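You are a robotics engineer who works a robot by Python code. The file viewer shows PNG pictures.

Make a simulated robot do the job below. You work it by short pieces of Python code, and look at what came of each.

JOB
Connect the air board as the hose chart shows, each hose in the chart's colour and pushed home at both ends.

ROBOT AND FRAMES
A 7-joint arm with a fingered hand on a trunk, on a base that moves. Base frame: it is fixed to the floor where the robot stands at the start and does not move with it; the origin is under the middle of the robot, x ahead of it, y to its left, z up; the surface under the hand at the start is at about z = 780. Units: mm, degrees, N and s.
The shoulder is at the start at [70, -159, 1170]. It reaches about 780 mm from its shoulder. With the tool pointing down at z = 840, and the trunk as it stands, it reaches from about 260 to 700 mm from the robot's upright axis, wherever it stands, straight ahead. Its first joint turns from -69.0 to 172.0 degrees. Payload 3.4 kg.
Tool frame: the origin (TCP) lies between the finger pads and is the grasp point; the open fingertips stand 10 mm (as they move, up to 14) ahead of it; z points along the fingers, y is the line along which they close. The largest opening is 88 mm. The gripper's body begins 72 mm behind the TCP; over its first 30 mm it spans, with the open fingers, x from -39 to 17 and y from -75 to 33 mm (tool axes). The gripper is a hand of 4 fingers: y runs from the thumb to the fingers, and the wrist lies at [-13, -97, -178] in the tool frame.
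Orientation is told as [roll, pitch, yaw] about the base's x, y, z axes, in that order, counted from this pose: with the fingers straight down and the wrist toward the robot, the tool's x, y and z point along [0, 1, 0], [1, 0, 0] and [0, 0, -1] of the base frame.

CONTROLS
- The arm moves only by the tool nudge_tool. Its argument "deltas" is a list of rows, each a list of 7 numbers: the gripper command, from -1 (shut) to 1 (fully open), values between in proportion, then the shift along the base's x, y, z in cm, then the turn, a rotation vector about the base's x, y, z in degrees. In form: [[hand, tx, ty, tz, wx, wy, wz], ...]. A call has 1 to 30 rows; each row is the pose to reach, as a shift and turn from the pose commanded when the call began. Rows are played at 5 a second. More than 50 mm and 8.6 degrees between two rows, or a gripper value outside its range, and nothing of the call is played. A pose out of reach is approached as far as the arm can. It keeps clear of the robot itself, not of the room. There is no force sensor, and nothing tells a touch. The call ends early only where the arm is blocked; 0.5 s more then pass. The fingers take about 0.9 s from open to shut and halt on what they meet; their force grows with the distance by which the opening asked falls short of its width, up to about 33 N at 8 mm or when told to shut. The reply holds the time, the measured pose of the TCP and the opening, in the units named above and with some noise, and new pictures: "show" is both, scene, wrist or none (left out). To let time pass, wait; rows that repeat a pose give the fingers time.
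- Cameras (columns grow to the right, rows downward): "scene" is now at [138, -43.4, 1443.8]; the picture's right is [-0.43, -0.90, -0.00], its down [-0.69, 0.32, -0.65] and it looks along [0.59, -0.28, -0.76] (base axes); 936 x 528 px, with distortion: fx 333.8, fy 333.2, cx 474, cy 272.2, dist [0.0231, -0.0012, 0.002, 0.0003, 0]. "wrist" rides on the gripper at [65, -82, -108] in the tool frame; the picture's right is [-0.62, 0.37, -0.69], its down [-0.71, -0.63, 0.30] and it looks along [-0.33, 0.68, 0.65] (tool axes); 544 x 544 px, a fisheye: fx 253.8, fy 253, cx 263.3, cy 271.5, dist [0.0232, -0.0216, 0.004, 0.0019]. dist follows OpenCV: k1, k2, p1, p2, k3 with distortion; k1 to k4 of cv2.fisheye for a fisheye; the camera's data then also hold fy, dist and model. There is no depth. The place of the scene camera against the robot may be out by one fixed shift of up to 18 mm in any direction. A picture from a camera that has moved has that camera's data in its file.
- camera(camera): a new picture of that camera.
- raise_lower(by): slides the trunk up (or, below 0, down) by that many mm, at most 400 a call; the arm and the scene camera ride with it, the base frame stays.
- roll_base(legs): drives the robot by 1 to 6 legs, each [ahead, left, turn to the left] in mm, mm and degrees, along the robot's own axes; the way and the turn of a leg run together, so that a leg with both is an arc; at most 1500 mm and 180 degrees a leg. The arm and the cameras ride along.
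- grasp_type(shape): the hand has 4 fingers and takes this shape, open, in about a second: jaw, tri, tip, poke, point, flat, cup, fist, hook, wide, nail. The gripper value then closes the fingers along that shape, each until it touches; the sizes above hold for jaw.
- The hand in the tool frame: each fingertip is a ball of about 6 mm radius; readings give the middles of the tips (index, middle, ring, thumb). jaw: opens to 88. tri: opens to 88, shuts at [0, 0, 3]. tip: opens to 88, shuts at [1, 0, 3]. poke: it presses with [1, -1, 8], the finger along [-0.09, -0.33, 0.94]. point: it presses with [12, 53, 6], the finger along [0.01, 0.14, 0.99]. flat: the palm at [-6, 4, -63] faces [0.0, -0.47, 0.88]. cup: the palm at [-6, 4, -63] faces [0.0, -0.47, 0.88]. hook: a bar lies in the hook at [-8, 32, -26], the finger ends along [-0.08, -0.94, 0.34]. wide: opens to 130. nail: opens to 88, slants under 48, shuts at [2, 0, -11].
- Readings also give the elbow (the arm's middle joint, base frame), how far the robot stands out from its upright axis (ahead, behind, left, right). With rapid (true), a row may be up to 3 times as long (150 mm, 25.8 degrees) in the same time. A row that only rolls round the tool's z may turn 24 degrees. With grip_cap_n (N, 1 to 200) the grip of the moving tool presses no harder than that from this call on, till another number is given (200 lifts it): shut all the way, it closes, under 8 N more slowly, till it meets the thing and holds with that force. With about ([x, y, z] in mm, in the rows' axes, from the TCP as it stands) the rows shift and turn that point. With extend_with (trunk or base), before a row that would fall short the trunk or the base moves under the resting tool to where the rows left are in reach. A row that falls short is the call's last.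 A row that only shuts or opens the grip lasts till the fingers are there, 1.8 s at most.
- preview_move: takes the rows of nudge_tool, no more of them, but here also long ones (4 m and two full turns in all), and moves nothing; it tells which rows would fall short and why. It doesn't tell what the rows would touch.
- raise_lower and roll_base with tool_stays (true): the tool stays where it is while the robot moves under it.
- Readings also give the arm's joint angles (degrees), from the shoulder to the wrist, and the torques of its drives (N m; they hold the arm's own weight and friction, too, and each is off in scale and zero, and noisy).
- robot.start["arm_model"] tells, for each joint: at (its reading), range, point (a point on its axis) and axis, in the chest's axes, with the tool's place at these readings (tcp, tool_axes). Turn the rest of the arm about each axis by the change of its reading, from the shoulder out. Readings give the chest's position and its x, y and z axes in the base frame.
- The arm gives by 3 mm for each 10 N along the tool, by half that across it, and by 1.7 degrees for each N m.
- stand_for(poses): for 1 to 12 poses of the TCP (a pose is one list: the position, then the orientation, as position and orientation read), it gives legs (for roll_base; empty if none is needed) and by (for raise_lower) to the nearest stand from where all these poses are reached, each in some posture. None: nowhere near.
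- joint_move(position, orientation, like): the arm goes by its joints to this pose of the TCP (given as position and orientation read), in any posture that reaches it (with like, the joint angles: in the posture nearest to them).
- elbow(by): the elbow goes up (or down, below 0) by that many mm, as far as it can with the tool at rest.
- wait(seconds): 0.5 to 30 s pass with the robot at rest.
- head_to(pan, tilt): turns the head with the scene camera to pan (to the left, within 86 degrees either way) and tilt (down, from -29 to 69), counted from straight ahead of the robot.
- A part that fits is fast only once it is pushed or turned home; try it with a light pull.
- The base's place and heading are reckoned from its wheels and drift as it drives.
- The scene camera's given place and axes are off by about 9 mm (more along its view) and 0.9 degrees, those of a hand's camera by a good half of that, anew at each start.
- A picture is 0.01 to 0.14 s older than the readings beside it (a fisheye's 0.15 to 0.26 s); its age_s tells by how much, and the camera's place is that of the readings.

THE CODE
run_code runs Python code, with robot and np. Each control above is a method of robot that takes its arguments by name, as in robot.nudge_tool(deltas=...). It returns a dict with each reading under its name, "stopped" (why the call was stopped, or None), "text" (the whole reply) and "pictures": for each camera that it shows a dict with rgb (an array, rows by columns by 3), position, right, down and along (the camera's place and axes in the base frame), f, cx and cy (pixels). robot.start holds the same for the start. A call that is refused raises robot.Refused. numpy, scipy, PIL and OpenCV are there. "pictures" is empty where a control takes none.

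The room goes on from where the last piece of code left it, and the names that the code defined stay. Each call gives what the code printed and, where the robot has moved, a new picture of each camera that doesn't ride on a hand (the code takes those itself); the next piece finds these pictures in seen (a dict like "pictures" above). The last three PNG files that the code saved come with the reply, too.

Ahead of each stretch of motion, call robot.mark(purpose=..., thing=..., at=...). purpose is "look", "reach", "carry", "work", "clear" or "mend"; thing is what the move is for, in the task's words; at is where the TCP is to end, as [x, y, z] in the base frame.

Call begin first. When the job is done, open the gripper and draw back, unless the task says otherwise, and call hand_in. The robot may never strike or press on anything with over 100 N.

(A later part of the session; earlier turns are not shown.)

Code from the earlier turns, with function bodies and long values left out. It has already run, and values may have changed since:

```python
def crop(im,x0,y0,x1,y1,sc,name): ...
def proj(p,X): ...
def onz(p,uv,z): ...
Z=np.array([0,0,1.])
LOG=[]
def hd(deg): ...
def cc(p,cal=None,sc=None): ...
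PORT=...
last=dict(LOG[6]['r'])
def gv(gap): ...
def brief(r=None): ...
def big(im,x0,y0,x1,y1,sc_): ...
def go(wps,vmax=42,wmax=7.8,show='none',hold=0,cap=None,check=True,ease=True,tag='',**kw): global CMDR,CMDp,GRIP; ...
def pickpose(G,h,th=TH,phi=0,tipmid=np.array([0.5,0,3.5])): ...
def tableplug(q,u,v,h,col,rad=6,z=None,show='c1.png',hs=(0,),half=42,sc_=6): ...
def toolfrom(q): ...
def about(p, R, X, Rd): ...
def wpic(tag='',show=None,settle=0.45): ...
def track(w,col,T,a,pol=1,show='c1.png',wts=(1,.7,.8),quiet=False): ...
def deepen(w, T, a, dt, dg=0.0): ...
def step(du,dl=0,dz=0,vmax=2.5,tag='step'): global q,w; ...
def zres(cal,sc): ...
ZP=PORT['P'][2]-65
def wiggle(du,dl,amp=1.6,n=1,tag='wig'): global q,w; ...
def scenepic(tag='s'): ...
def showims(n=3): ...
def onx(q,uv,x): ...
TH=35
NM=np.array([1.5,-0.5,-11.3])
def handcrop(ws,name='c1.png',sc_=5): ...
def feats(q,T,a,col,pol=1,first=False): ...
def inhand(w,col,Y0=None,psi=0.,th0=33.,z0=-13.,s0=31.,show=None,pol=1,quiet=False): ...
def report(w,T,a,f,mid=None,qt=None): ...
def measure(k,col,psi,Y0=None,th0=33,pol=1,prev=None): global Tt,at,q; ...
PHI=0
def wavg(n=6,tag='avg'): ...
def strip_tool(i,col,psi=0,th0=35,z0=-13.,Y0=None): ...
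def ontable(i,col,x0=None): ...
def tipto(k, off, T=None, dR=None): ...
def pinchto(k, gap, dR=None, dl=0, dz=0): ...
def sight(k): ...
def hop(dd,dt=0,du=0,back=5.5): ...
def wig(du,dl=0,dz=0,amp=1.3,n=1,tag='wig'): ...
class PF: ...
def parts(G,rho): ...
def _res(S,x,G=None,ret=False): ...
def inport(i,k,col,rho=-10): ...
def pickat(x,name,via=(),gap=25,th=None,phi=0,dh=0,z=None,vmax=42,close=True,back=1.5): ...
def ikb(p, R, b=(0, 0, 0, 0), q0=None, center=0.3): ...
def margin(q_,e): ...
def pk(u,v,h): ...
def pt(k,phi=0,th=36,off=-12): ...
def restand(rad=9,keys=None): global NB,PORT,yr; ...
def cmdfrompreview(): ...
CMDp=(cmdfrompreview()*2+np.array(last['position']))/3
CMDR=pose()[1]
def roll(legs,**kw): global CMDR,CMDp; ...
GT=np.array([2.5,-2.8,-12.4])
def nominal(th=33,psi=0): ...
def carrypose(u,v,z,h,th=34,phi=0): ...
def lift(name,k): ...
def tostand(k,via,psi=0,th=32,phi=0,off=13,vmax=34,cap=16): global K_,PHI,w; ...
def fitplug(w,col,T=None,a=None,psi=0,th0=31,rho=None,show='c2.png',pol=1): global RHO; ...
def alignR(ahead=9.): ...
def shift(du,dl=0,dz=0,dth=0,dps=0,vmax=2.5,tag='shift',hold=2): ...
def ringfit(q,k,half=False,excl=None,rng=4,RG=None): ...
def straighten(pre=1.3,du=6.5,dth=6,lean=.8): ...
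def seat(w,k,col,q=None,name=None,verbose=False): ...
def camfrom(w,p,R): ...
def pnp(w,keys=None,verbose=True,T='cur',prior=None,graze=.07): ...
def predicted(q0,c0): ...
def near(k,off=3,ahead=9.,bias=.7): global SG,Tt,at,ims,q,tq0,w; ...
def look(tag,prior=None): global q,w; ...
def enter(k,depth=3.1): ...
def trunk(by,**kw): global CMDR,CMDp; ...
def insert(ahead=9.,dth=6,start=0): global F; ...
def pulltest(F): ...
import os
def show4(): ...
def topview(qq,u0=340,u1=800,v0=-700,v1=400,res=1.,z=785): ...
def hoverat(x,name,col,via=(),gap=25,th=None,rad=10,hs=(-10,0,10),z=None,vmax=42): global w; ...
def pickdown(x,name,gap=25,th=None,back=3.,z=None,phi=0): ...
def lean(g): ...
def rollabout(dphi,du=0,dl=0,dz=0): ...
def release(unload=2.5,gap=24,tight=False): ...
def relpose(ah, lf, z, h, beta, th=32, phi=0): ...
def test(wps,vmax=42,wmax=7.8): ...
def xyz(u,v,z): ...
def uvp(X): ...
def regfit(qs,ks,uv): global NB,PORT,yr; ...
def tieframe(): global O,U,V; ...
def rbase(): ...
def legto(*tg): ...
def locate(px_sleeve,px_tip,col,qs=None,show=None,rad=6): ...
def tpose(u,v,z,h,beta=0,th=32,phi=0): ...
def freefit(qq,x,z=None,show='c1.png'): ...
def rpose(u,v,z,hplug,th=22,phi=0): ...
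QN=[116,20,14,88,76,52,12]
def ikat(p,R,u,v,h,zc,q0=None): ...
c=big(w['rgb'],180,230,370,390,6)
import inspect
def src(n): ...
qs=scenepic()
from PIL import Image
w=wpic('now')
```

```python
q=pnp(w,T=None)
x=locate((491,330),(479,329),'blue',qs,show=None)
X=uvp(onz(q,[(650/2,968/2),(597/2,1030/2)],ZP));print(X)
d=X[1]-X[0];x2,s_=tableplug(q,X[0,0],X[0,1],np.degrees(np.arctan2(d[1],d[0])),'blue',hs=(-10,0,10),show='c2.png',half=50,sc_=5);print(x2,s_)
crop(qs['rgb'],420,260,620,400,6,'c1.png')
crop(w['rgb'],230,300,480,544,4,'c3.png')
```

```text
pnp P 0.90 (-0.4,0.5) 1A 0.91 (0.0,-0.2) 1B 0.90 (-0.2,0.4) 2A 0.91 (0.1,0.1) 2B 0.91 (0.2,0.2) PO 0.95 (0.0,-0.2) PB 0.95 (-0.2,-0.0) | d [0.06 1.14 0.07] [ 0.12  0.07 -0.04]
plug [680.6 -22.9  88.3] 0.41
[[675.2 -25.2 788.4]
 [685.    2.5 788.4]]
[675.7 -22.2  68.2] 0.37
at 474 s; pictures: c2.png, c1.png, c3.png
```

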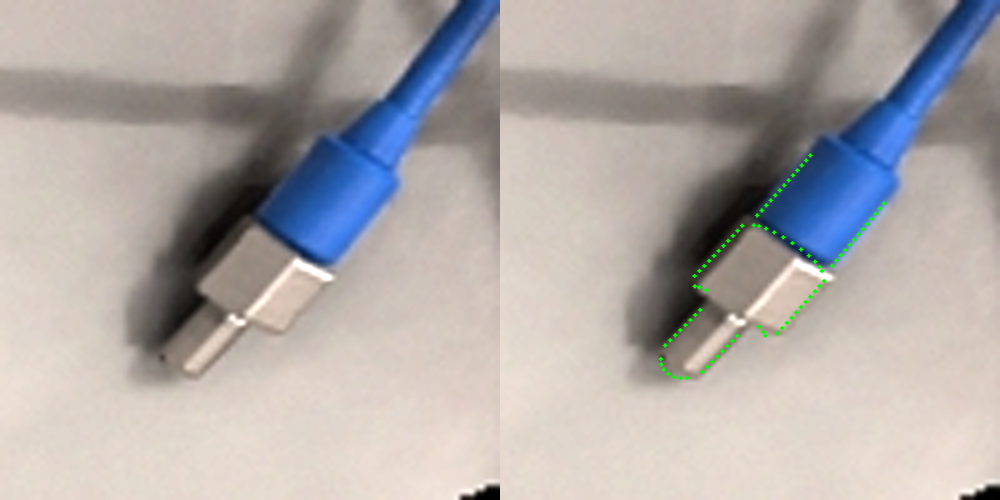

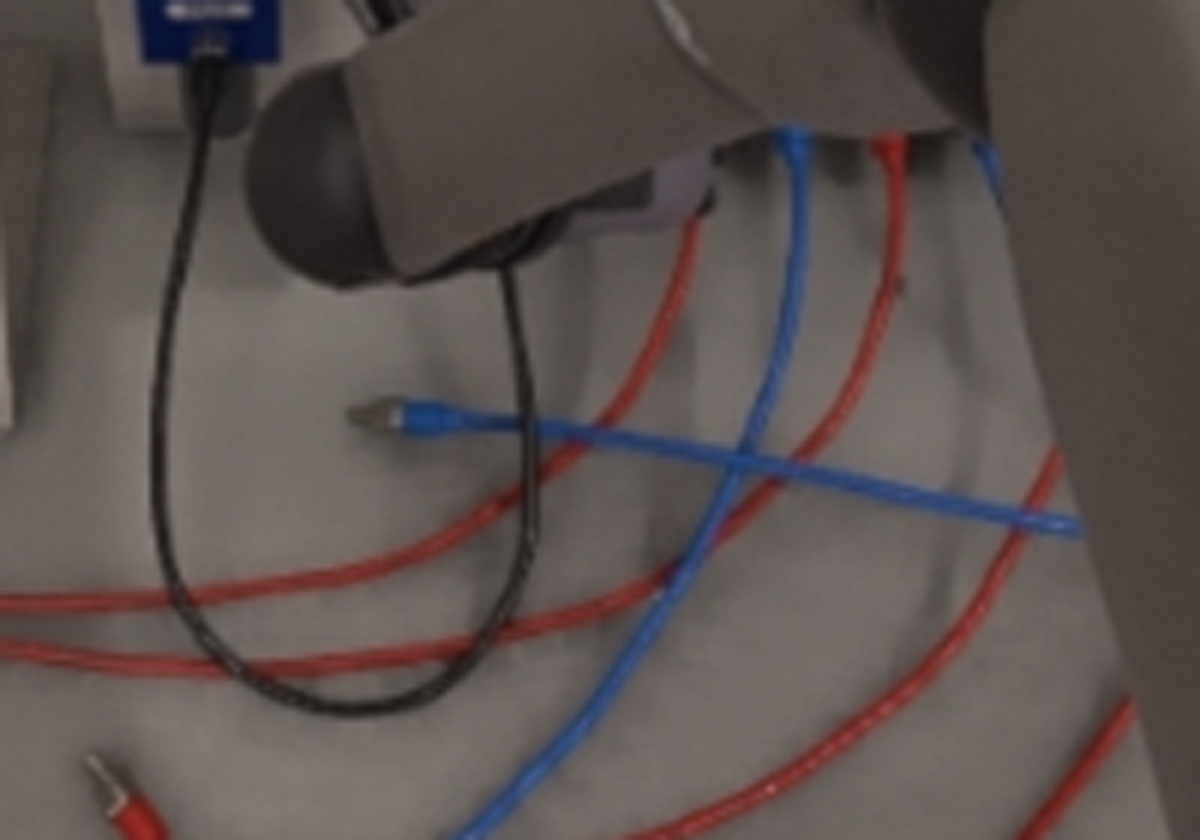

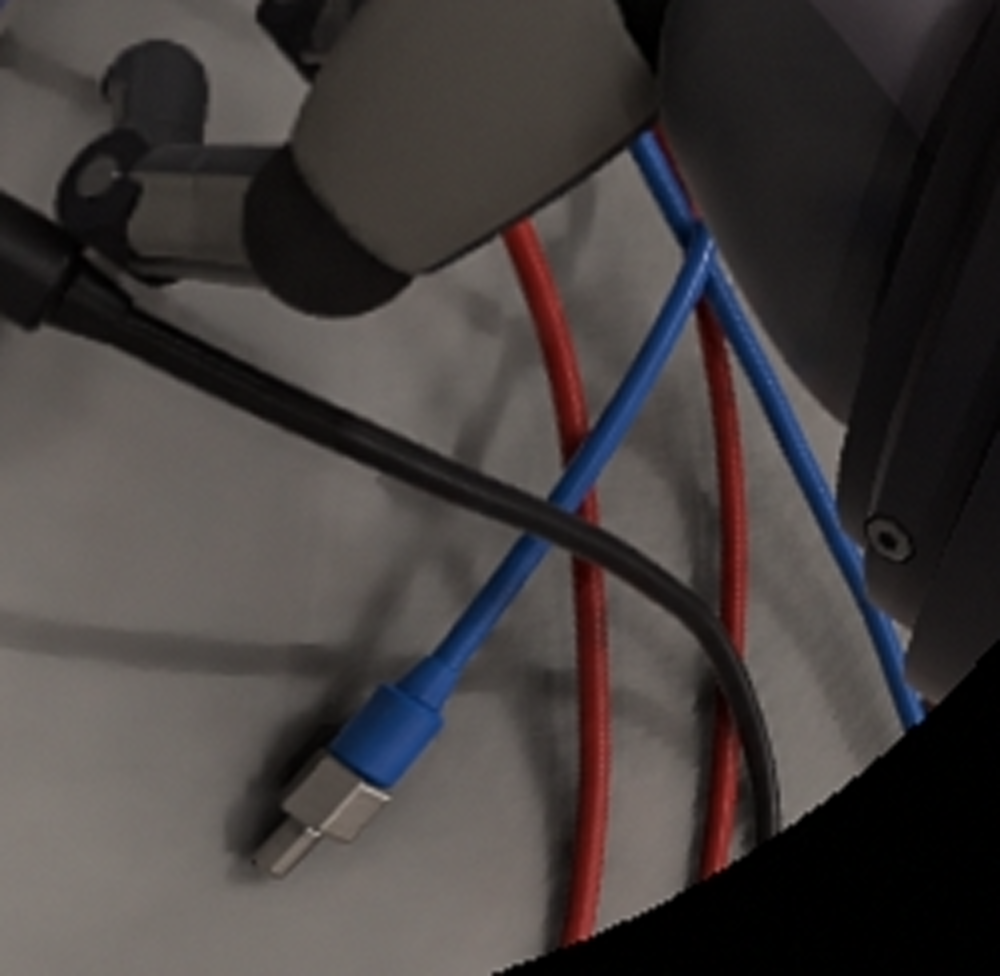

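```python
def curve3(qa,pa,qb,pb):
    # pa: points in picture a; pb: polyline in picture b
    pb=np.array(pb,float);t=np.linspace(0,len(pb)-1,200);pl=np.c_[np.interp(t,range(len(pb)),pb[:,0]),np.interp(t,range(len(pb)),pb[:,1])]
    out=[]
    for p in pa:
        zs=np.arange(780,900,.5);Xs=np.array([onz(qa,[p],z)[0] for z in zs]);uv=proj(qb,Xs)
        D=np.linalg.norm(uv[:,None]-pl[None],axis=2).min(1);i=D.argmin();out.append(np.r_[uvp(Xs[i]),D[i]])
    return np.array(out)
S=lambda l:[(420+(a+.5)/6-.5,260+(b+.5)/6-.5) for a,b in l]
W=lambda l:[(230+(a+.5)/4-.5,300+(b+.5)/4-.5) for a,b in l]
print('black');print(curve3(qs,S([(508,280),(520,350),(530,420),(533,500),(520,580)]),q,W([(60,285),(200,365),(380,445),(560,525),(690,610),(740,690),(765,780),(770,830)])))
print('r2');print(curve3(qs,S([(690,240),(660,330),(610,410),(550,470),(470,520),(400,560)]),q,W([(515,220),(560,350),(580,480),(595,650),(592,800),(575,940)])))
print('b3');print(curve3(qs,S([(790,320),(770,400),(740,465),(700,545),(660,615)]),q,W([(640,140),(700,250),(780,400),(850,560),(915,720)])))
print('b4');print(curve3(q,W([(385,735),(430,675),(480,610),(560,500),(640,370),(700,250)]),qs,S([(350,416),(420,417),(470,421),(530,427),(620,440),(740,460),(900,492),(1080,528)])))
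T,a=freefit(q,[675.7,-22.2,70],z=793,show='c1.png')
```

```text
black
[[709.4 -55.4 842.5   0.1]
 [685.5 -59.3 832.    0.3]
 [663.1 -62.6 819.5   0.4]
 [637.1 -63.1 807.    0.2]
 [610.8 -57.6 796.5   0.1]]
r2
[[ 719.3 -122.8  855.    46.2]
 [ 696.4 -112.6  828.5    1. ]
 [ 671.   -93.4  813.     0.2]
 [ 652.4  -70.7  801.     0.5]
 [ 635.9  -40.7  793.     0.3]
 [ 623.2  -14.7  786.     0.1]]
b3
[[ 689.9 -157.3  846.5   34. ]
 [ 668.8 -150.7  825.     2.2]
 [ 646.7 -138.3  816.5    0.2]
 [ 619.  -121.7  808.5    0.4]
 [ 595.6 -105.9  801.5    0.2]]
b4
[[ 677.7  -25.   794.5    0.1]
 [ 675.   -37.3  798.     0.1]
 [ 671.4  -50.6  802.     0.1]
 [ 664.5  -73.4  808.5    0.2]
 [ 655.9 -102.1  815.     0.2]
 [ 647.5 -131.6  820.5    0.2]]
fit [-1.  -0.2 -0.6 -0.9  9.2 26.7] cost 3.7 tip [682.9   4.9 784.3] sleeve [676.5 -22.5 794.7] heading 77.0 pitch -20.3
at 474 s; pictures: c1.png
```

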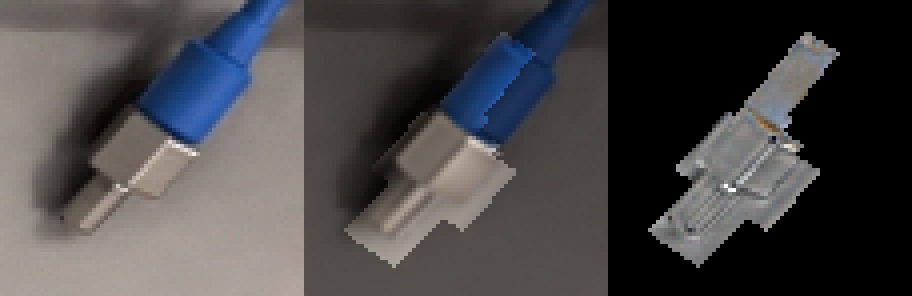

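```python
crop(qs['rgb'],640,280,860,500,5,'c1.png')
crop(w['rgb'],320,160,500,290,7,'c2.png')
print([(i,l['tag']) for i,l in enumerate(LOG)][-40:])
```

```text
[(184, 's'), (185, 's'), (186, 's'), (187, 'roll'), (188, 's'), (189, 's'), (190, 'regrip r1'), (191, 'regrip r1 b'), (192, '4B stand'), (193, '4B near'), (194, '4B enter'), (195, '4B straighten'), (196, '4B wig'), (197, '4B pull'), (198, 's'), (199, 'b4 hover'), (200, 'grip b4'), (201, 'grip b4 b'), (202, 'b4 drag'), (203, 'b4 drag'), (204, 's'), (205, 'roll'), (206, 's'), (207, 's'), (208, 'b4 drag'), (209, 'b4 set'), (210, 'hover blue hose for 1A, first plug'), (211, 'grip blue hose for 1A'), (212, 'grip b4 c'), (213, 'regrip b4'), (214, 'regrip b4 2'), (215, 'regrip b4 3'), (216, '1A stand'), (217, '1A near'), (218, '1A enter'), (219, '1A straighten'), (220, '1A slipped'), (221, '1A open'), (222, 's'), (223, 'now')]
at 474 s; pictures: c1.png, c2.png
```

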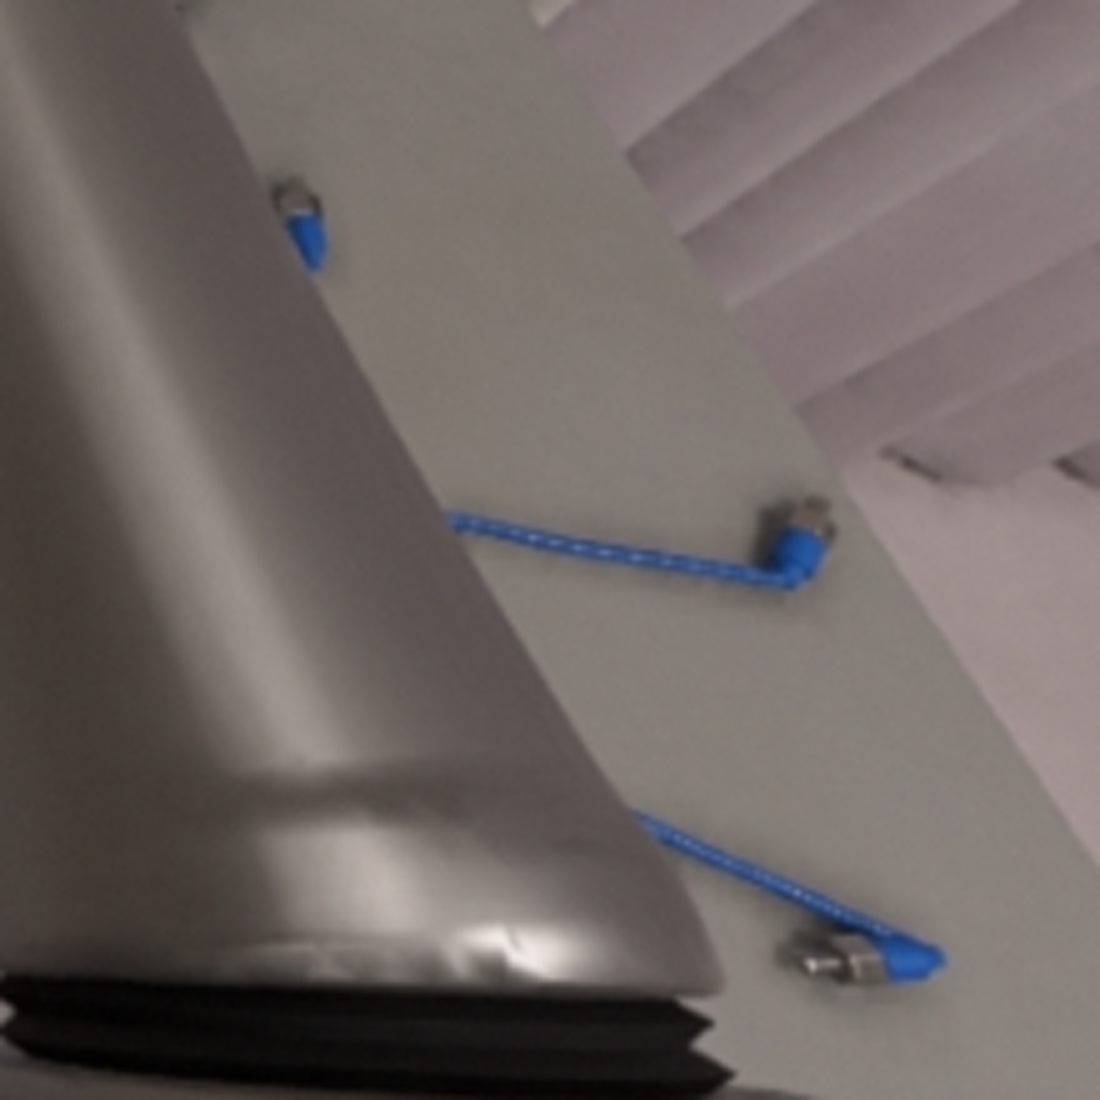

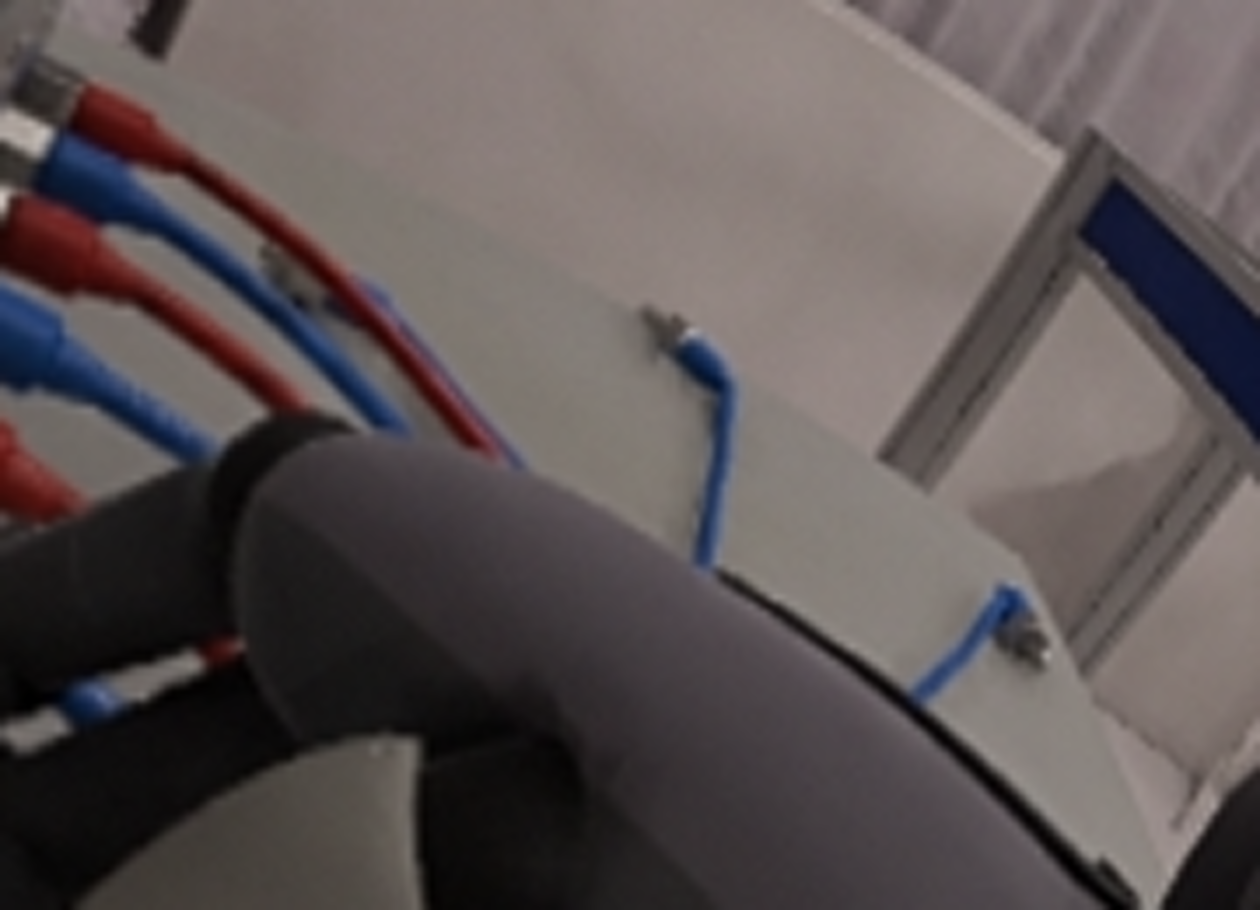

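```python
print(uvp(onz(qs,[(701,327),(698.5,316.5)],ZP)))
print(uvp(onz(q,[(320+350/7,160+305/7),(320+268/7,160+252/7)],ZP)))
x=locate((701,327),(698.5,316.5),'blue',qs,show='c1.png')
print(TH,NM,GT,ZP,PHI,last['chest position'])
pg,Rg=pickpose(xyz(x[0],x[1],ZP-1)-3*hd(x[2]),x[2],33,0,tipmid=NM)
via=[(CMDp+7*Z-2*NB,CMDR),(CMDp-12*CMDR[:,2]+14*Z,CMDR),(CMDp-40*CMDR[:,2]+22*Z,CMDR,gv(25)),carrypose(690,-300,915,-5),(pg+45*Z-18*hd(x[2]),Rg)]
print(test(via))
for wp in [tpose(660,-570,860,-45),tpose(580,-640,950,-80,10),tpose(450,-620,1060,-95,20),tpose(400,-500,1100,-70,20),tpose(420,-300,1050,-10,10),tpose(520,-150,980,10),tpose(660,-100,890,5)]:
    q_,e=ikb(*wp,q0=QN);print(uvp(wp[0]),margin(q_,e),q_)
```

```text
[[ 690.3 -510.1  788.4]
 [ 718.3 -516.1  788.4]]
[[ 691.6 -505.3  788.4]
 [ 719.4 -514.4  788.4]]
plug [ 694.7 -512.   -16.4] 0.36
35 [  1.5  -0.5 -11.3] [  2.5  -2.8 -12.4] 788.4207149004887 -2 [149.0, -50.2, 1196.8]
(14, 'every row is in reach')
[ 661.2 -575.1  848.2]  56/j4 [99.3 57.7 11.4 57.7 85.4 52.8 -8.6]
[ 578.4 -646.8  939.1]  41/j6 [108.3  62.3   5.7  47.7  96.8  74.3  -1. ]
[ 446.5 -628.  1050.4]  28/j1 [141.8  38.8 -51.   86.8 118.8  61.9  15.8]
[ 400.2 -508.7 1090.4]   7/j4 [136.5  -1.  -65.3 137.2  95.4  18.5  41.2]
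[ 425.9 -303.9 1039.1] X 402  [170.  -22.9 -13.3 144.   42.2  34.7  72.6]
[ 524.9 -152.   968.2] X 126  [140.3  19.2  15.6 144.   60.6  75.1  44.4]
[ 664.7 -102.4  878.2]  31/j4 [114.8  11.6  20.7 113.3  68.   67.3  30.5]
at 474 s; pictures: scene, c1.png
```

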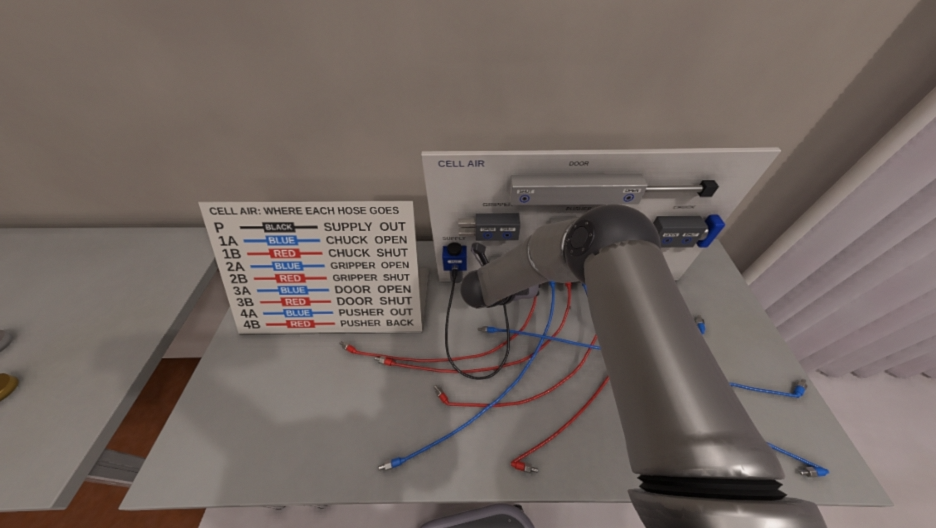

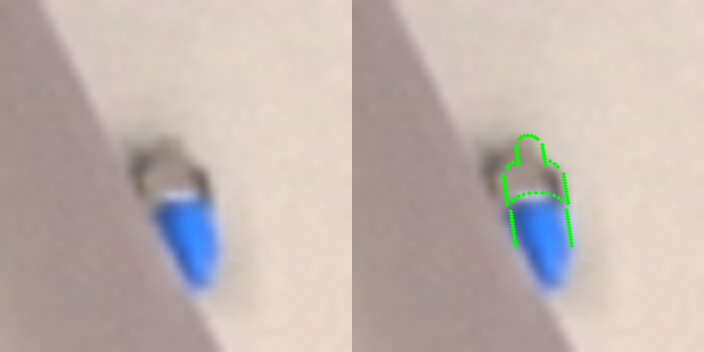

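```python
name='blue hose for 1A, its other plug'
via=[(CMDp+7*Z-2*NB,CMDR),(CMDp-12*CMDR[:,2]+14*Z,CMDR),(CMDp-42*CMDR[:,2]+22*Z,CMDR,gv(25)),carrypose(690,-300,925,-5)]
x=np.array([692,-509,-14.])
x=hoverat(x,name,'blue',via=via,th=33,vmax=36)
qq=camfrom(w,.5*(CMDp+toolfrom(cc(w))[0]),toolfrom(cc(w))[1])
T,a=freefit(qq,x,show='c3.png')
crop(w['rgb'],0,0,544,544,2,'c1.png')
```

```text
plug [ 696.3 -511.7  -16.6] 0.35
fit [ 0.1 -0.1  1.5  0.7 -1.3  4.8] cost 3.0 tip [ 726.  -521.3  785.9] sleeve [ 696.9 -513.9  785.2] heading -14.2 pitch 1.2
at 479 s; pictures: scene, c2.png, c3.png, c1.png
```

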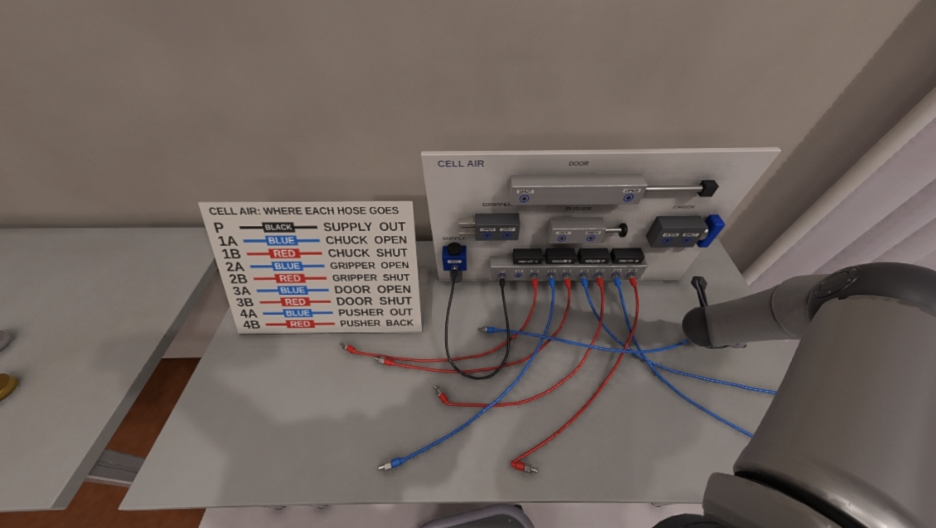

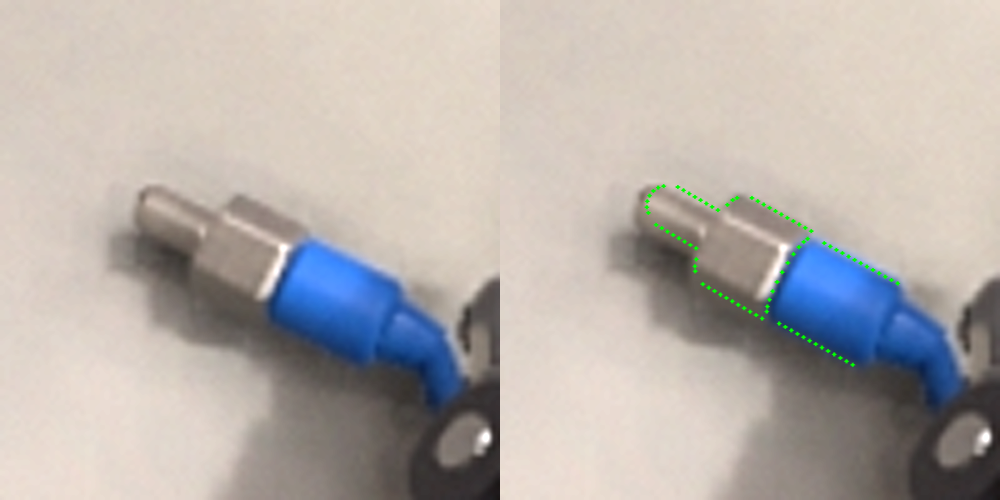

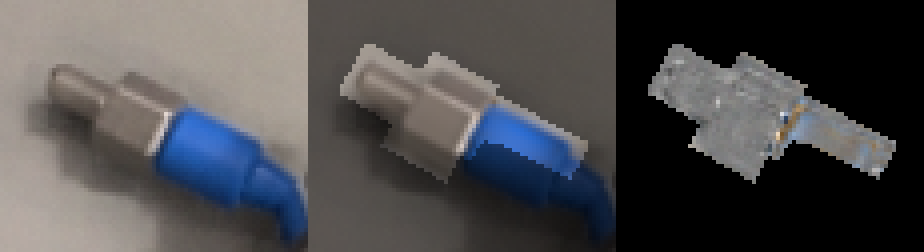

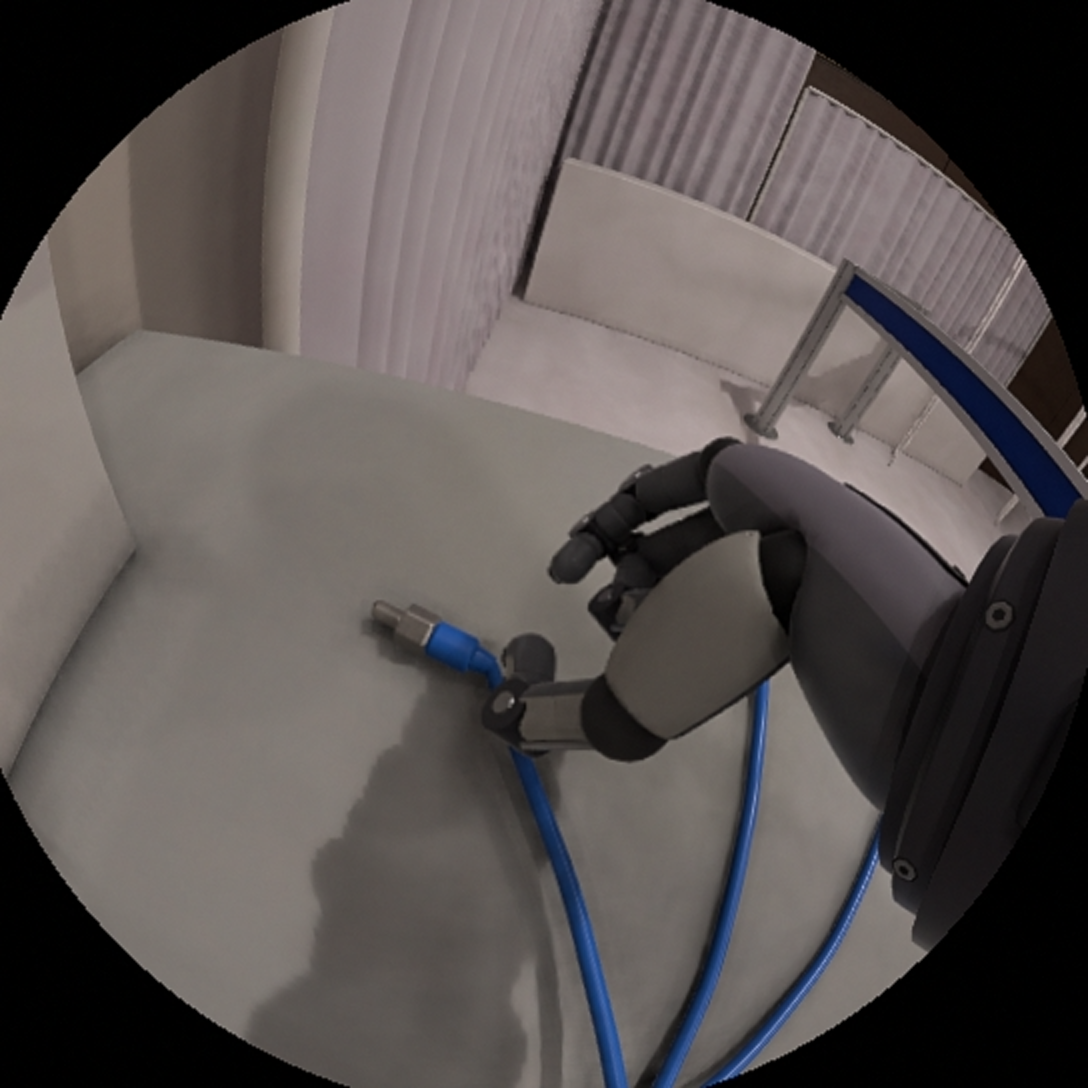

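```python
x=np.array([696.5,-512.3,-15.])
w=pickdown(x,name,th=33,back=3,z=ZP-.5)
COL='blue';Tt,at,SG=fitplug(w,COL,psi=0,th0=30);print(Tt,at,SG)
```

```text
lag [-0.4 -1.6  0.4]
gripped 10.9 [3.4, 9.3, -11.3] [2.6, -13.2, -13.7]
fit [ 0.2  0.3  2.2 -0.  -5.6 -5.1] cost 4.2 | depth by y -2.8 by z -0.9 -> -2.3 | T [34.  -4.3 -2.4] G [  3.4  -2.3 -13.2] s 32.5 th 19.5 psi -3.5
[34.  -4.3 -2.4] [ 0.9 -0.1  0.3] 32.53417724105511
at 482 s; pictures: scene, c2.png
```

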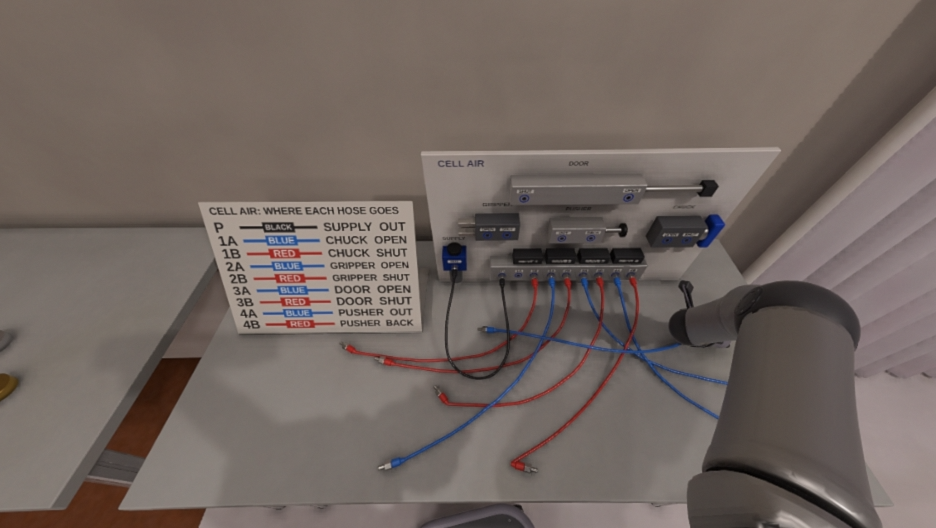

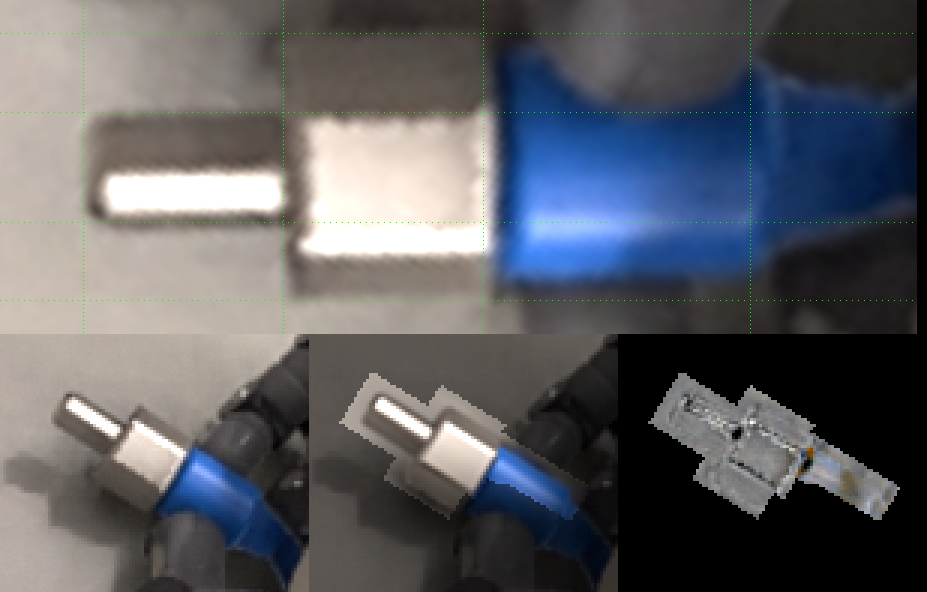

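```python
robot.mark(purpose='carry',thing='blue hose for 1A',at=list(PORT['1A']-19*NB))
go([(CMDp+16*Z,CMDR)],vmax=8,ease=False);print('lifted fg',last['finger_gap'],last['fingertips'])
w=wpic('b4 lifted',settle=0.2);Tt,at,SG=fitplug(w,COL,psi=0,th0=22)
for wp in [tpose(680,-560,850,-40),tpose(640,-630,930,-70,10),tpose(540,-670,1020,-90,20),tpose(470,-640,1090,-90,25),tpose(480,-540,1100,-55,20),tpose(540,-400,1050,-15,10),tpose(600,-250,980,10),tpose(670,-130,910,10)]:
    q_,e=ikb(*wp,q0=QN);print(uvp(wp[0]),margin(q_,e),q_)
```

```text
lifted fg 9.2 [[3.4, 9.3, -11.3], [-6.9, -3.5, -45.9], [-21.0, -3.4, -53.2], [1.9, -12.6, -12.1]]
fit [ 0.2  0.4  3.9 -1.  -6.6 -6.4] cost 4.1 | depth by y -4.1 by z -3.4 -> -3.3 | T [32.9 -3.9  0.7] G [  3.1  -2.  -12.1] s 32.5 th 23.3 psi -3.3
[ 681.6 -565.   838.2]  53/j4 [ 95.5  55.8  13.8  55.4  84.2  49.9 -10. ]
[ 639.6 -637.   919.1]  32/j4 [89.3 58.3 27.1 34.  90.8 71.5 -9.2]
[ 537.2 -678.2 1010.4]  37/j6 [122.7  59.7 -15.2  50.3 101.4  77.6   6. ]
[ 467.2 -649.  1081.1]  29/j1 [140.7  36.5 -52.7  84.7 115.6  59.1  15.8]
[ 482.4 -548.3 1090.4]  18/j4 [130.5   2.7 -66.8 125.7  65.3  10.7  63.8]
[ 545.5 -404.4 1039.1] X   6  [144.   -1.3 -49.6 144.   11.3  32.8  87.5]
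[ 604.9 -252.   968.2]   2/j4 [145.2  12.6 -15.5 142.3  38.1  47.4  44.1]
[ 674.9 -132.   898.2]  26/j4 [121.1  15.6  14.7 118.4  60.7  62.5  28.3]
at 483 s; pictures: scene, c2.png
```

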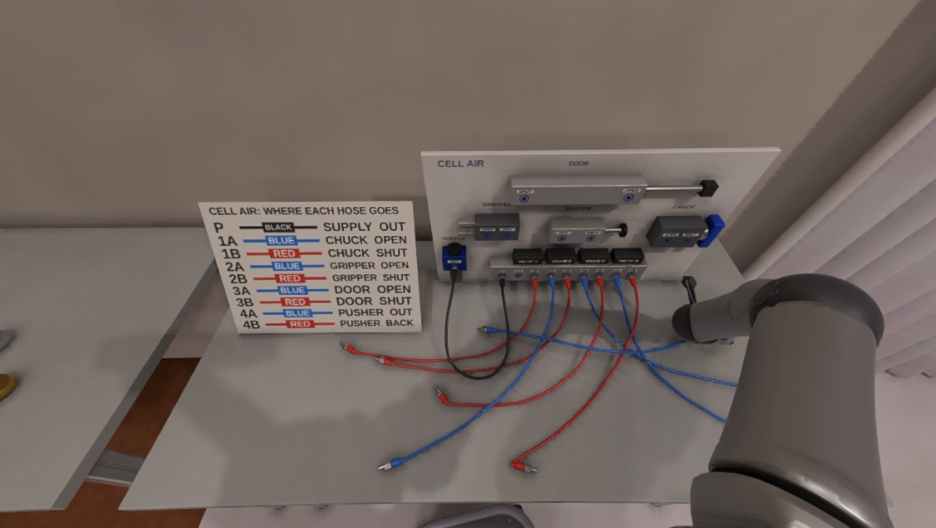

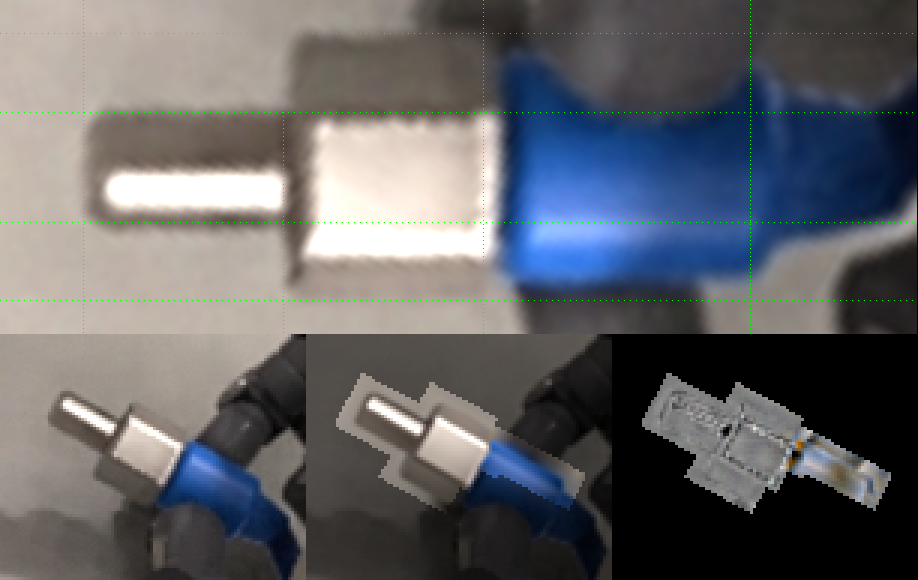

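```python
wps=[tpose(680,-570,835,-45),tpose(640,-640,870,-75,5),tpose(550,-690,960,-92,15),tpose(470,-660,1050,-92,22)]
print(test(wps,30))
robot.mark(purpose='mend',thing='draw the blue hose for 1A out from under the black hose',at=list(wps[-1][0]))
go(wps,vmax=28,wmax=7,cap=14,hold=1);brief()
w=wpic('b4 drawn');crop(w['rgb'],0,0,544,544,2,'c1.png')
qs=scenepic();crop(qs['rgb'],420,240,860,528,3,'c2.png')
```

```text
(17, 'would fall short: row 6, 7, 8, 9, 10, 11, 12 (row 6: the arm is stretched; short by 9.0 mm and 3.0 degrees; another posture of the arm reaches the last pose; with extend_')
PREVIEW would fall short: row 7, 8, 9, 10, 11, 12, 13, 14 (row 7: the arm is stretched; short by 12.0 mm and 4.0 degrees; another posture of the arm reaches the last pose; with extend_with the robot looks for a place from which the rows are in reach)
fingertips at the last pose, as now bent (base frame): [[262.0, -761.0, 1049.0], [284.0, -732.0, 1062.0], [289.0, -719.0, 1054.0], [283.0, -767.0, 1049.0]]
Traceback (most recent call last):
  File "code218", line 4, in <module>
    go(wps,vmax=28,wmax=7,cap=14,hold=1);brief()
    ~~^^^^^^^^^^^^^^^^^^^^^^^^^^^^^^^^^^
  File "code18", line 12, in go
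    if 'every row is in reach' not in t: print('PREVIEW',t);raise RuntimeError('not in reach')
                                                            ^^^^^^^^^^^^^^^^^^^^^^^^^^^^^^^^^^
RuntimeError: not in reach
at 483 s; pictures: scene
```

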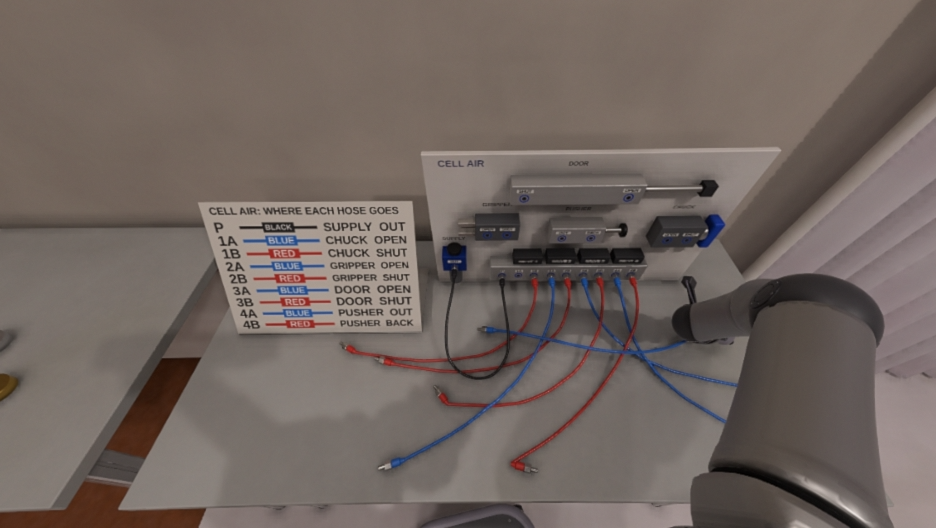

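```python
for wps in ([tpose(665,-565,835,-30),tpose(600,-635,870,-52,8),tpose(520,-680,950,-70,18),tpose(450,-660,1040,-80,24)],
            [tpose(660,-560,835,-25),tpose(580,-630,870,-45,8),tpose(490,-670,950,-62,18),tpose(430,-660,1030,-75,24)]):
    print(test(wps,30))
```

```text
(14, 'every row is in reach')
(14, 'every row is in reach')
at 483 s; pictures: scene
```

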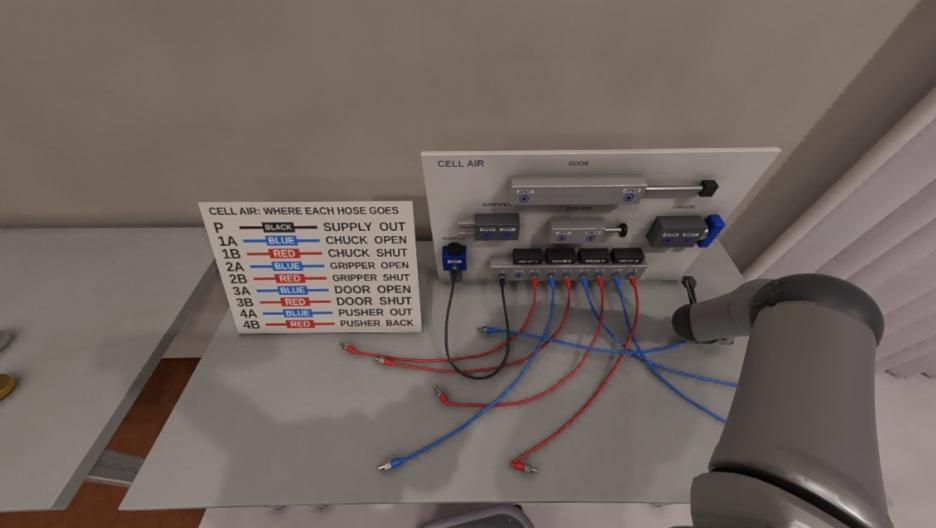

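```python
wps=[tpose(665,-565,835,-30),tpose(600,-635,870,-52,8),tpose(520,-680,950,-70,18),tpose(450,-660,1040,-80,24)]
robot.mark(purpose='mend',thing='draw the blue hose for 1A out from under the black hose',at=list(wps[-1][0]))
go(wps,vmax=28,wmax=7,cap=14,hold=1);brief()
w=wpic('b4 drawn');crop(w['rgb'],0,0,544,544,2,'c1.png')
qs=scenepic();crop(qs['rgb'],420,240,860,528,3,'c2.png')
```

```text
t 486.9 stopped None uvz [ 445.7 -672.8 1032. ] ori [56.0, -0.1, 174.8] gap 7.0 q [152.9, 47.9, -52.9, 90.6, 88.1, 57.6, 26.6]
at 487 s; pictures: scene, c1.png, c2.png
```

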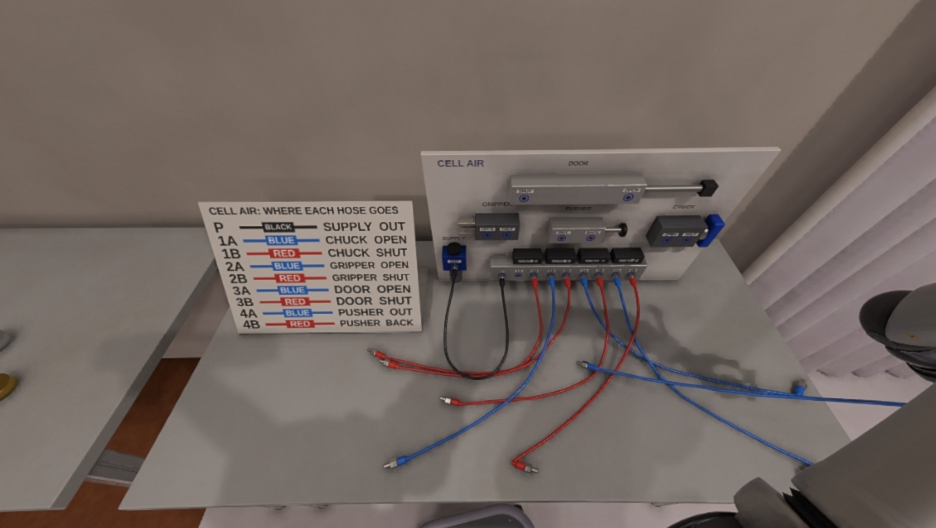

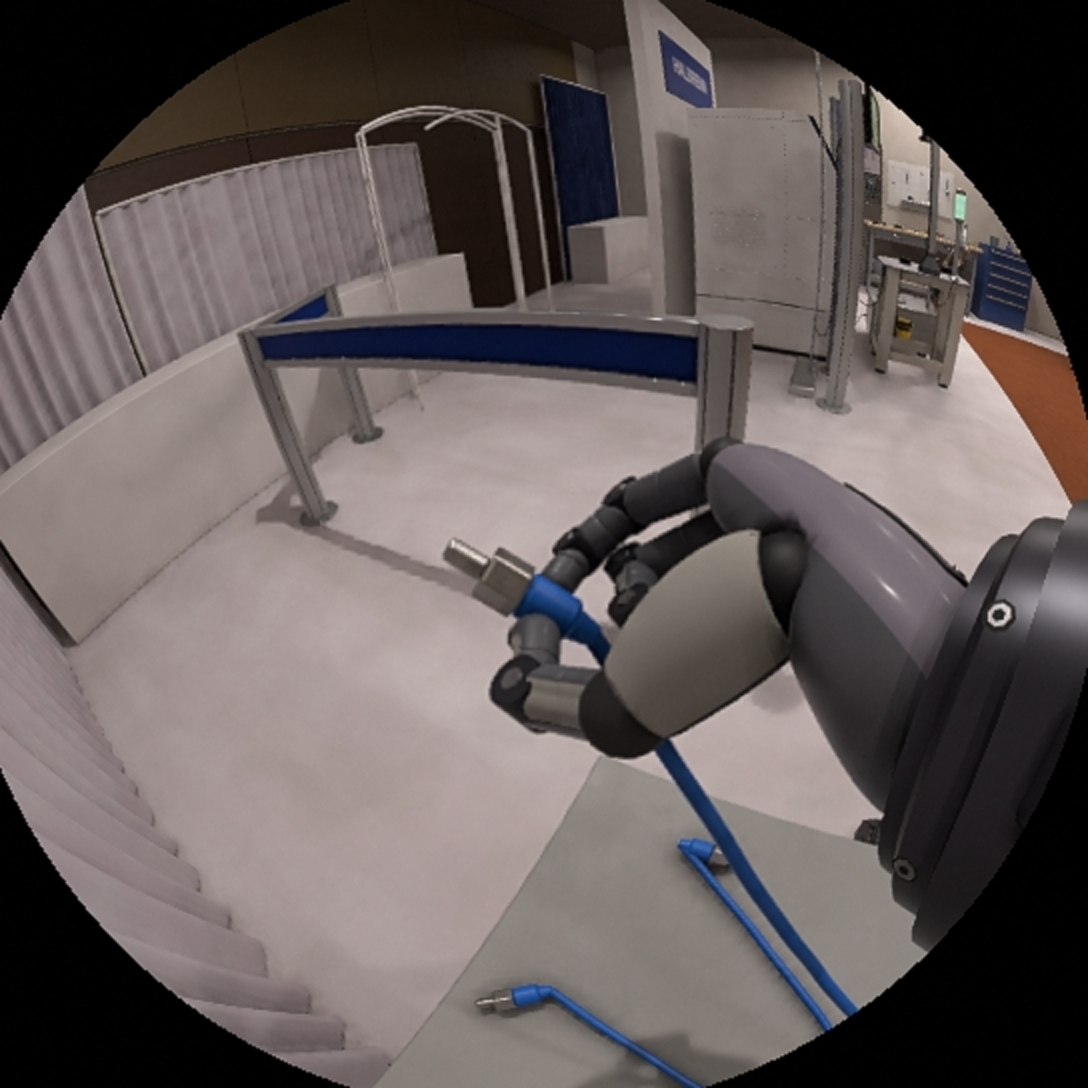

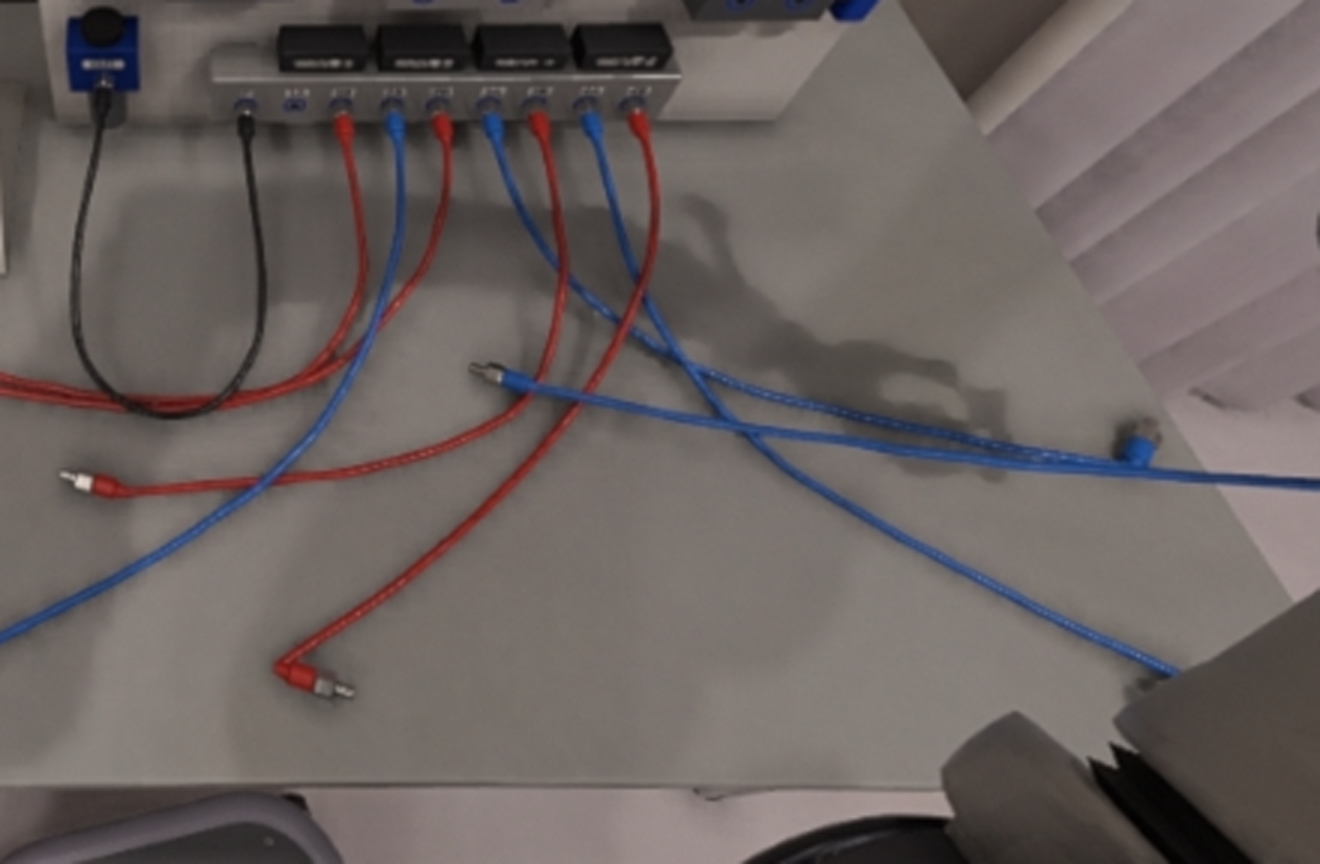

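```python
print(uvp(onz(qs,[(591,367),(579,363)],790)))
qn=np.array(last['joint angles'])
for wp in [(450,-720,1130,-75,40),(480,-720,1200,-65,50),(520,-650,1230,-45,55),(560,-560,1230,-25,55),(600,-450,1200,-5,45),(600,-350,1130,5,35),(620,-250,1040,10,20),(560,-400,1000,-5,10),(540,-300,950,5,5),(580,-200,930,10,5),(500,-450,950,-20,10),(380,-750,1050,-80,25)]:
    q_,e=ikb(*tpose(*wp),q0=qn);print(wp,margin(q_,e),q_)
```

```text
[[ 590.3 -238.   790. ]
 [ 599.  -214.3  790. ]]
(450, -720, 1130, -75, 40)  40/j1 [130.   36.  -67.6  84.8  98.8  32.6  36.4]
(480, -720, 1200, -65, 50)  49/j1 [121.3  27.7 -77.6  88.4  83.2  19.1  63. ]
(520, -650, 1230, -45, 55)  34/j1 [135.7  17.4 -75.3 107.9  27.7  34.6 105.8]
(560, -560, 1230, -25, 55)  21/j4 [142.7   8.3 -72.2 123.5   3.7  49.4 118.8]
(600, -450, 1200, -5, 45)   9/j4 [147.2  -1.5 -66.1 135.5 -14.4  54.5 119.6]
(600, -350, 1130, 5, 35) X  44  [149.2  -4.9 -50.8 144.   -8.7  59.  105.5]
(620, -250, 1040, 10, 20) X  33  [148.7   5.2 -20.  144.   22.8  56.3  70.3]
(560, -400, 1000, -5, 10)   5/j4 [135.5   9.8 -46.3 139.2   3.5  45.9  87.7]
(540, -300, 950, 5, 5) X  45  [131.4  12.8 -26.7 144.   17.1  61.   72.6]
(580, -200, 930, 10, 5)   2/j4 [127.8  17.   -0.3 141.9  39.5  68.6  53.7]
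(500, -450, 950, -20, 10)   9/j4 [126.7  22.6 -45.6 135.5  13.3  50.9  88.7]
(380, -750, 1050, -80, 25)  35/j1 [135.4  51.2 -68.1  76.1 108.8  31.6  14.6]
at 487 s; pictures: none, as the robot has not moved
```

```python
wps=[tpose(460,-715,1130,-74,38),tpose(495,-705,1220,-58,52),tpose(560,-620,1270,-33,58)]
rest=[tpose(625,-480,1215,-10,45),tpose(680,-345,1100,3,28),tpose(695,-220,985,6,12),tpose(700,-120,905,4,2),pt('1A',-2,29,13)]
print(test(wps,36));print(test(wps+rest,36))
```

```text
(11, 'every row is in reach')
(30, 'every row is in reach')
at 487 s; pictures: scene
```

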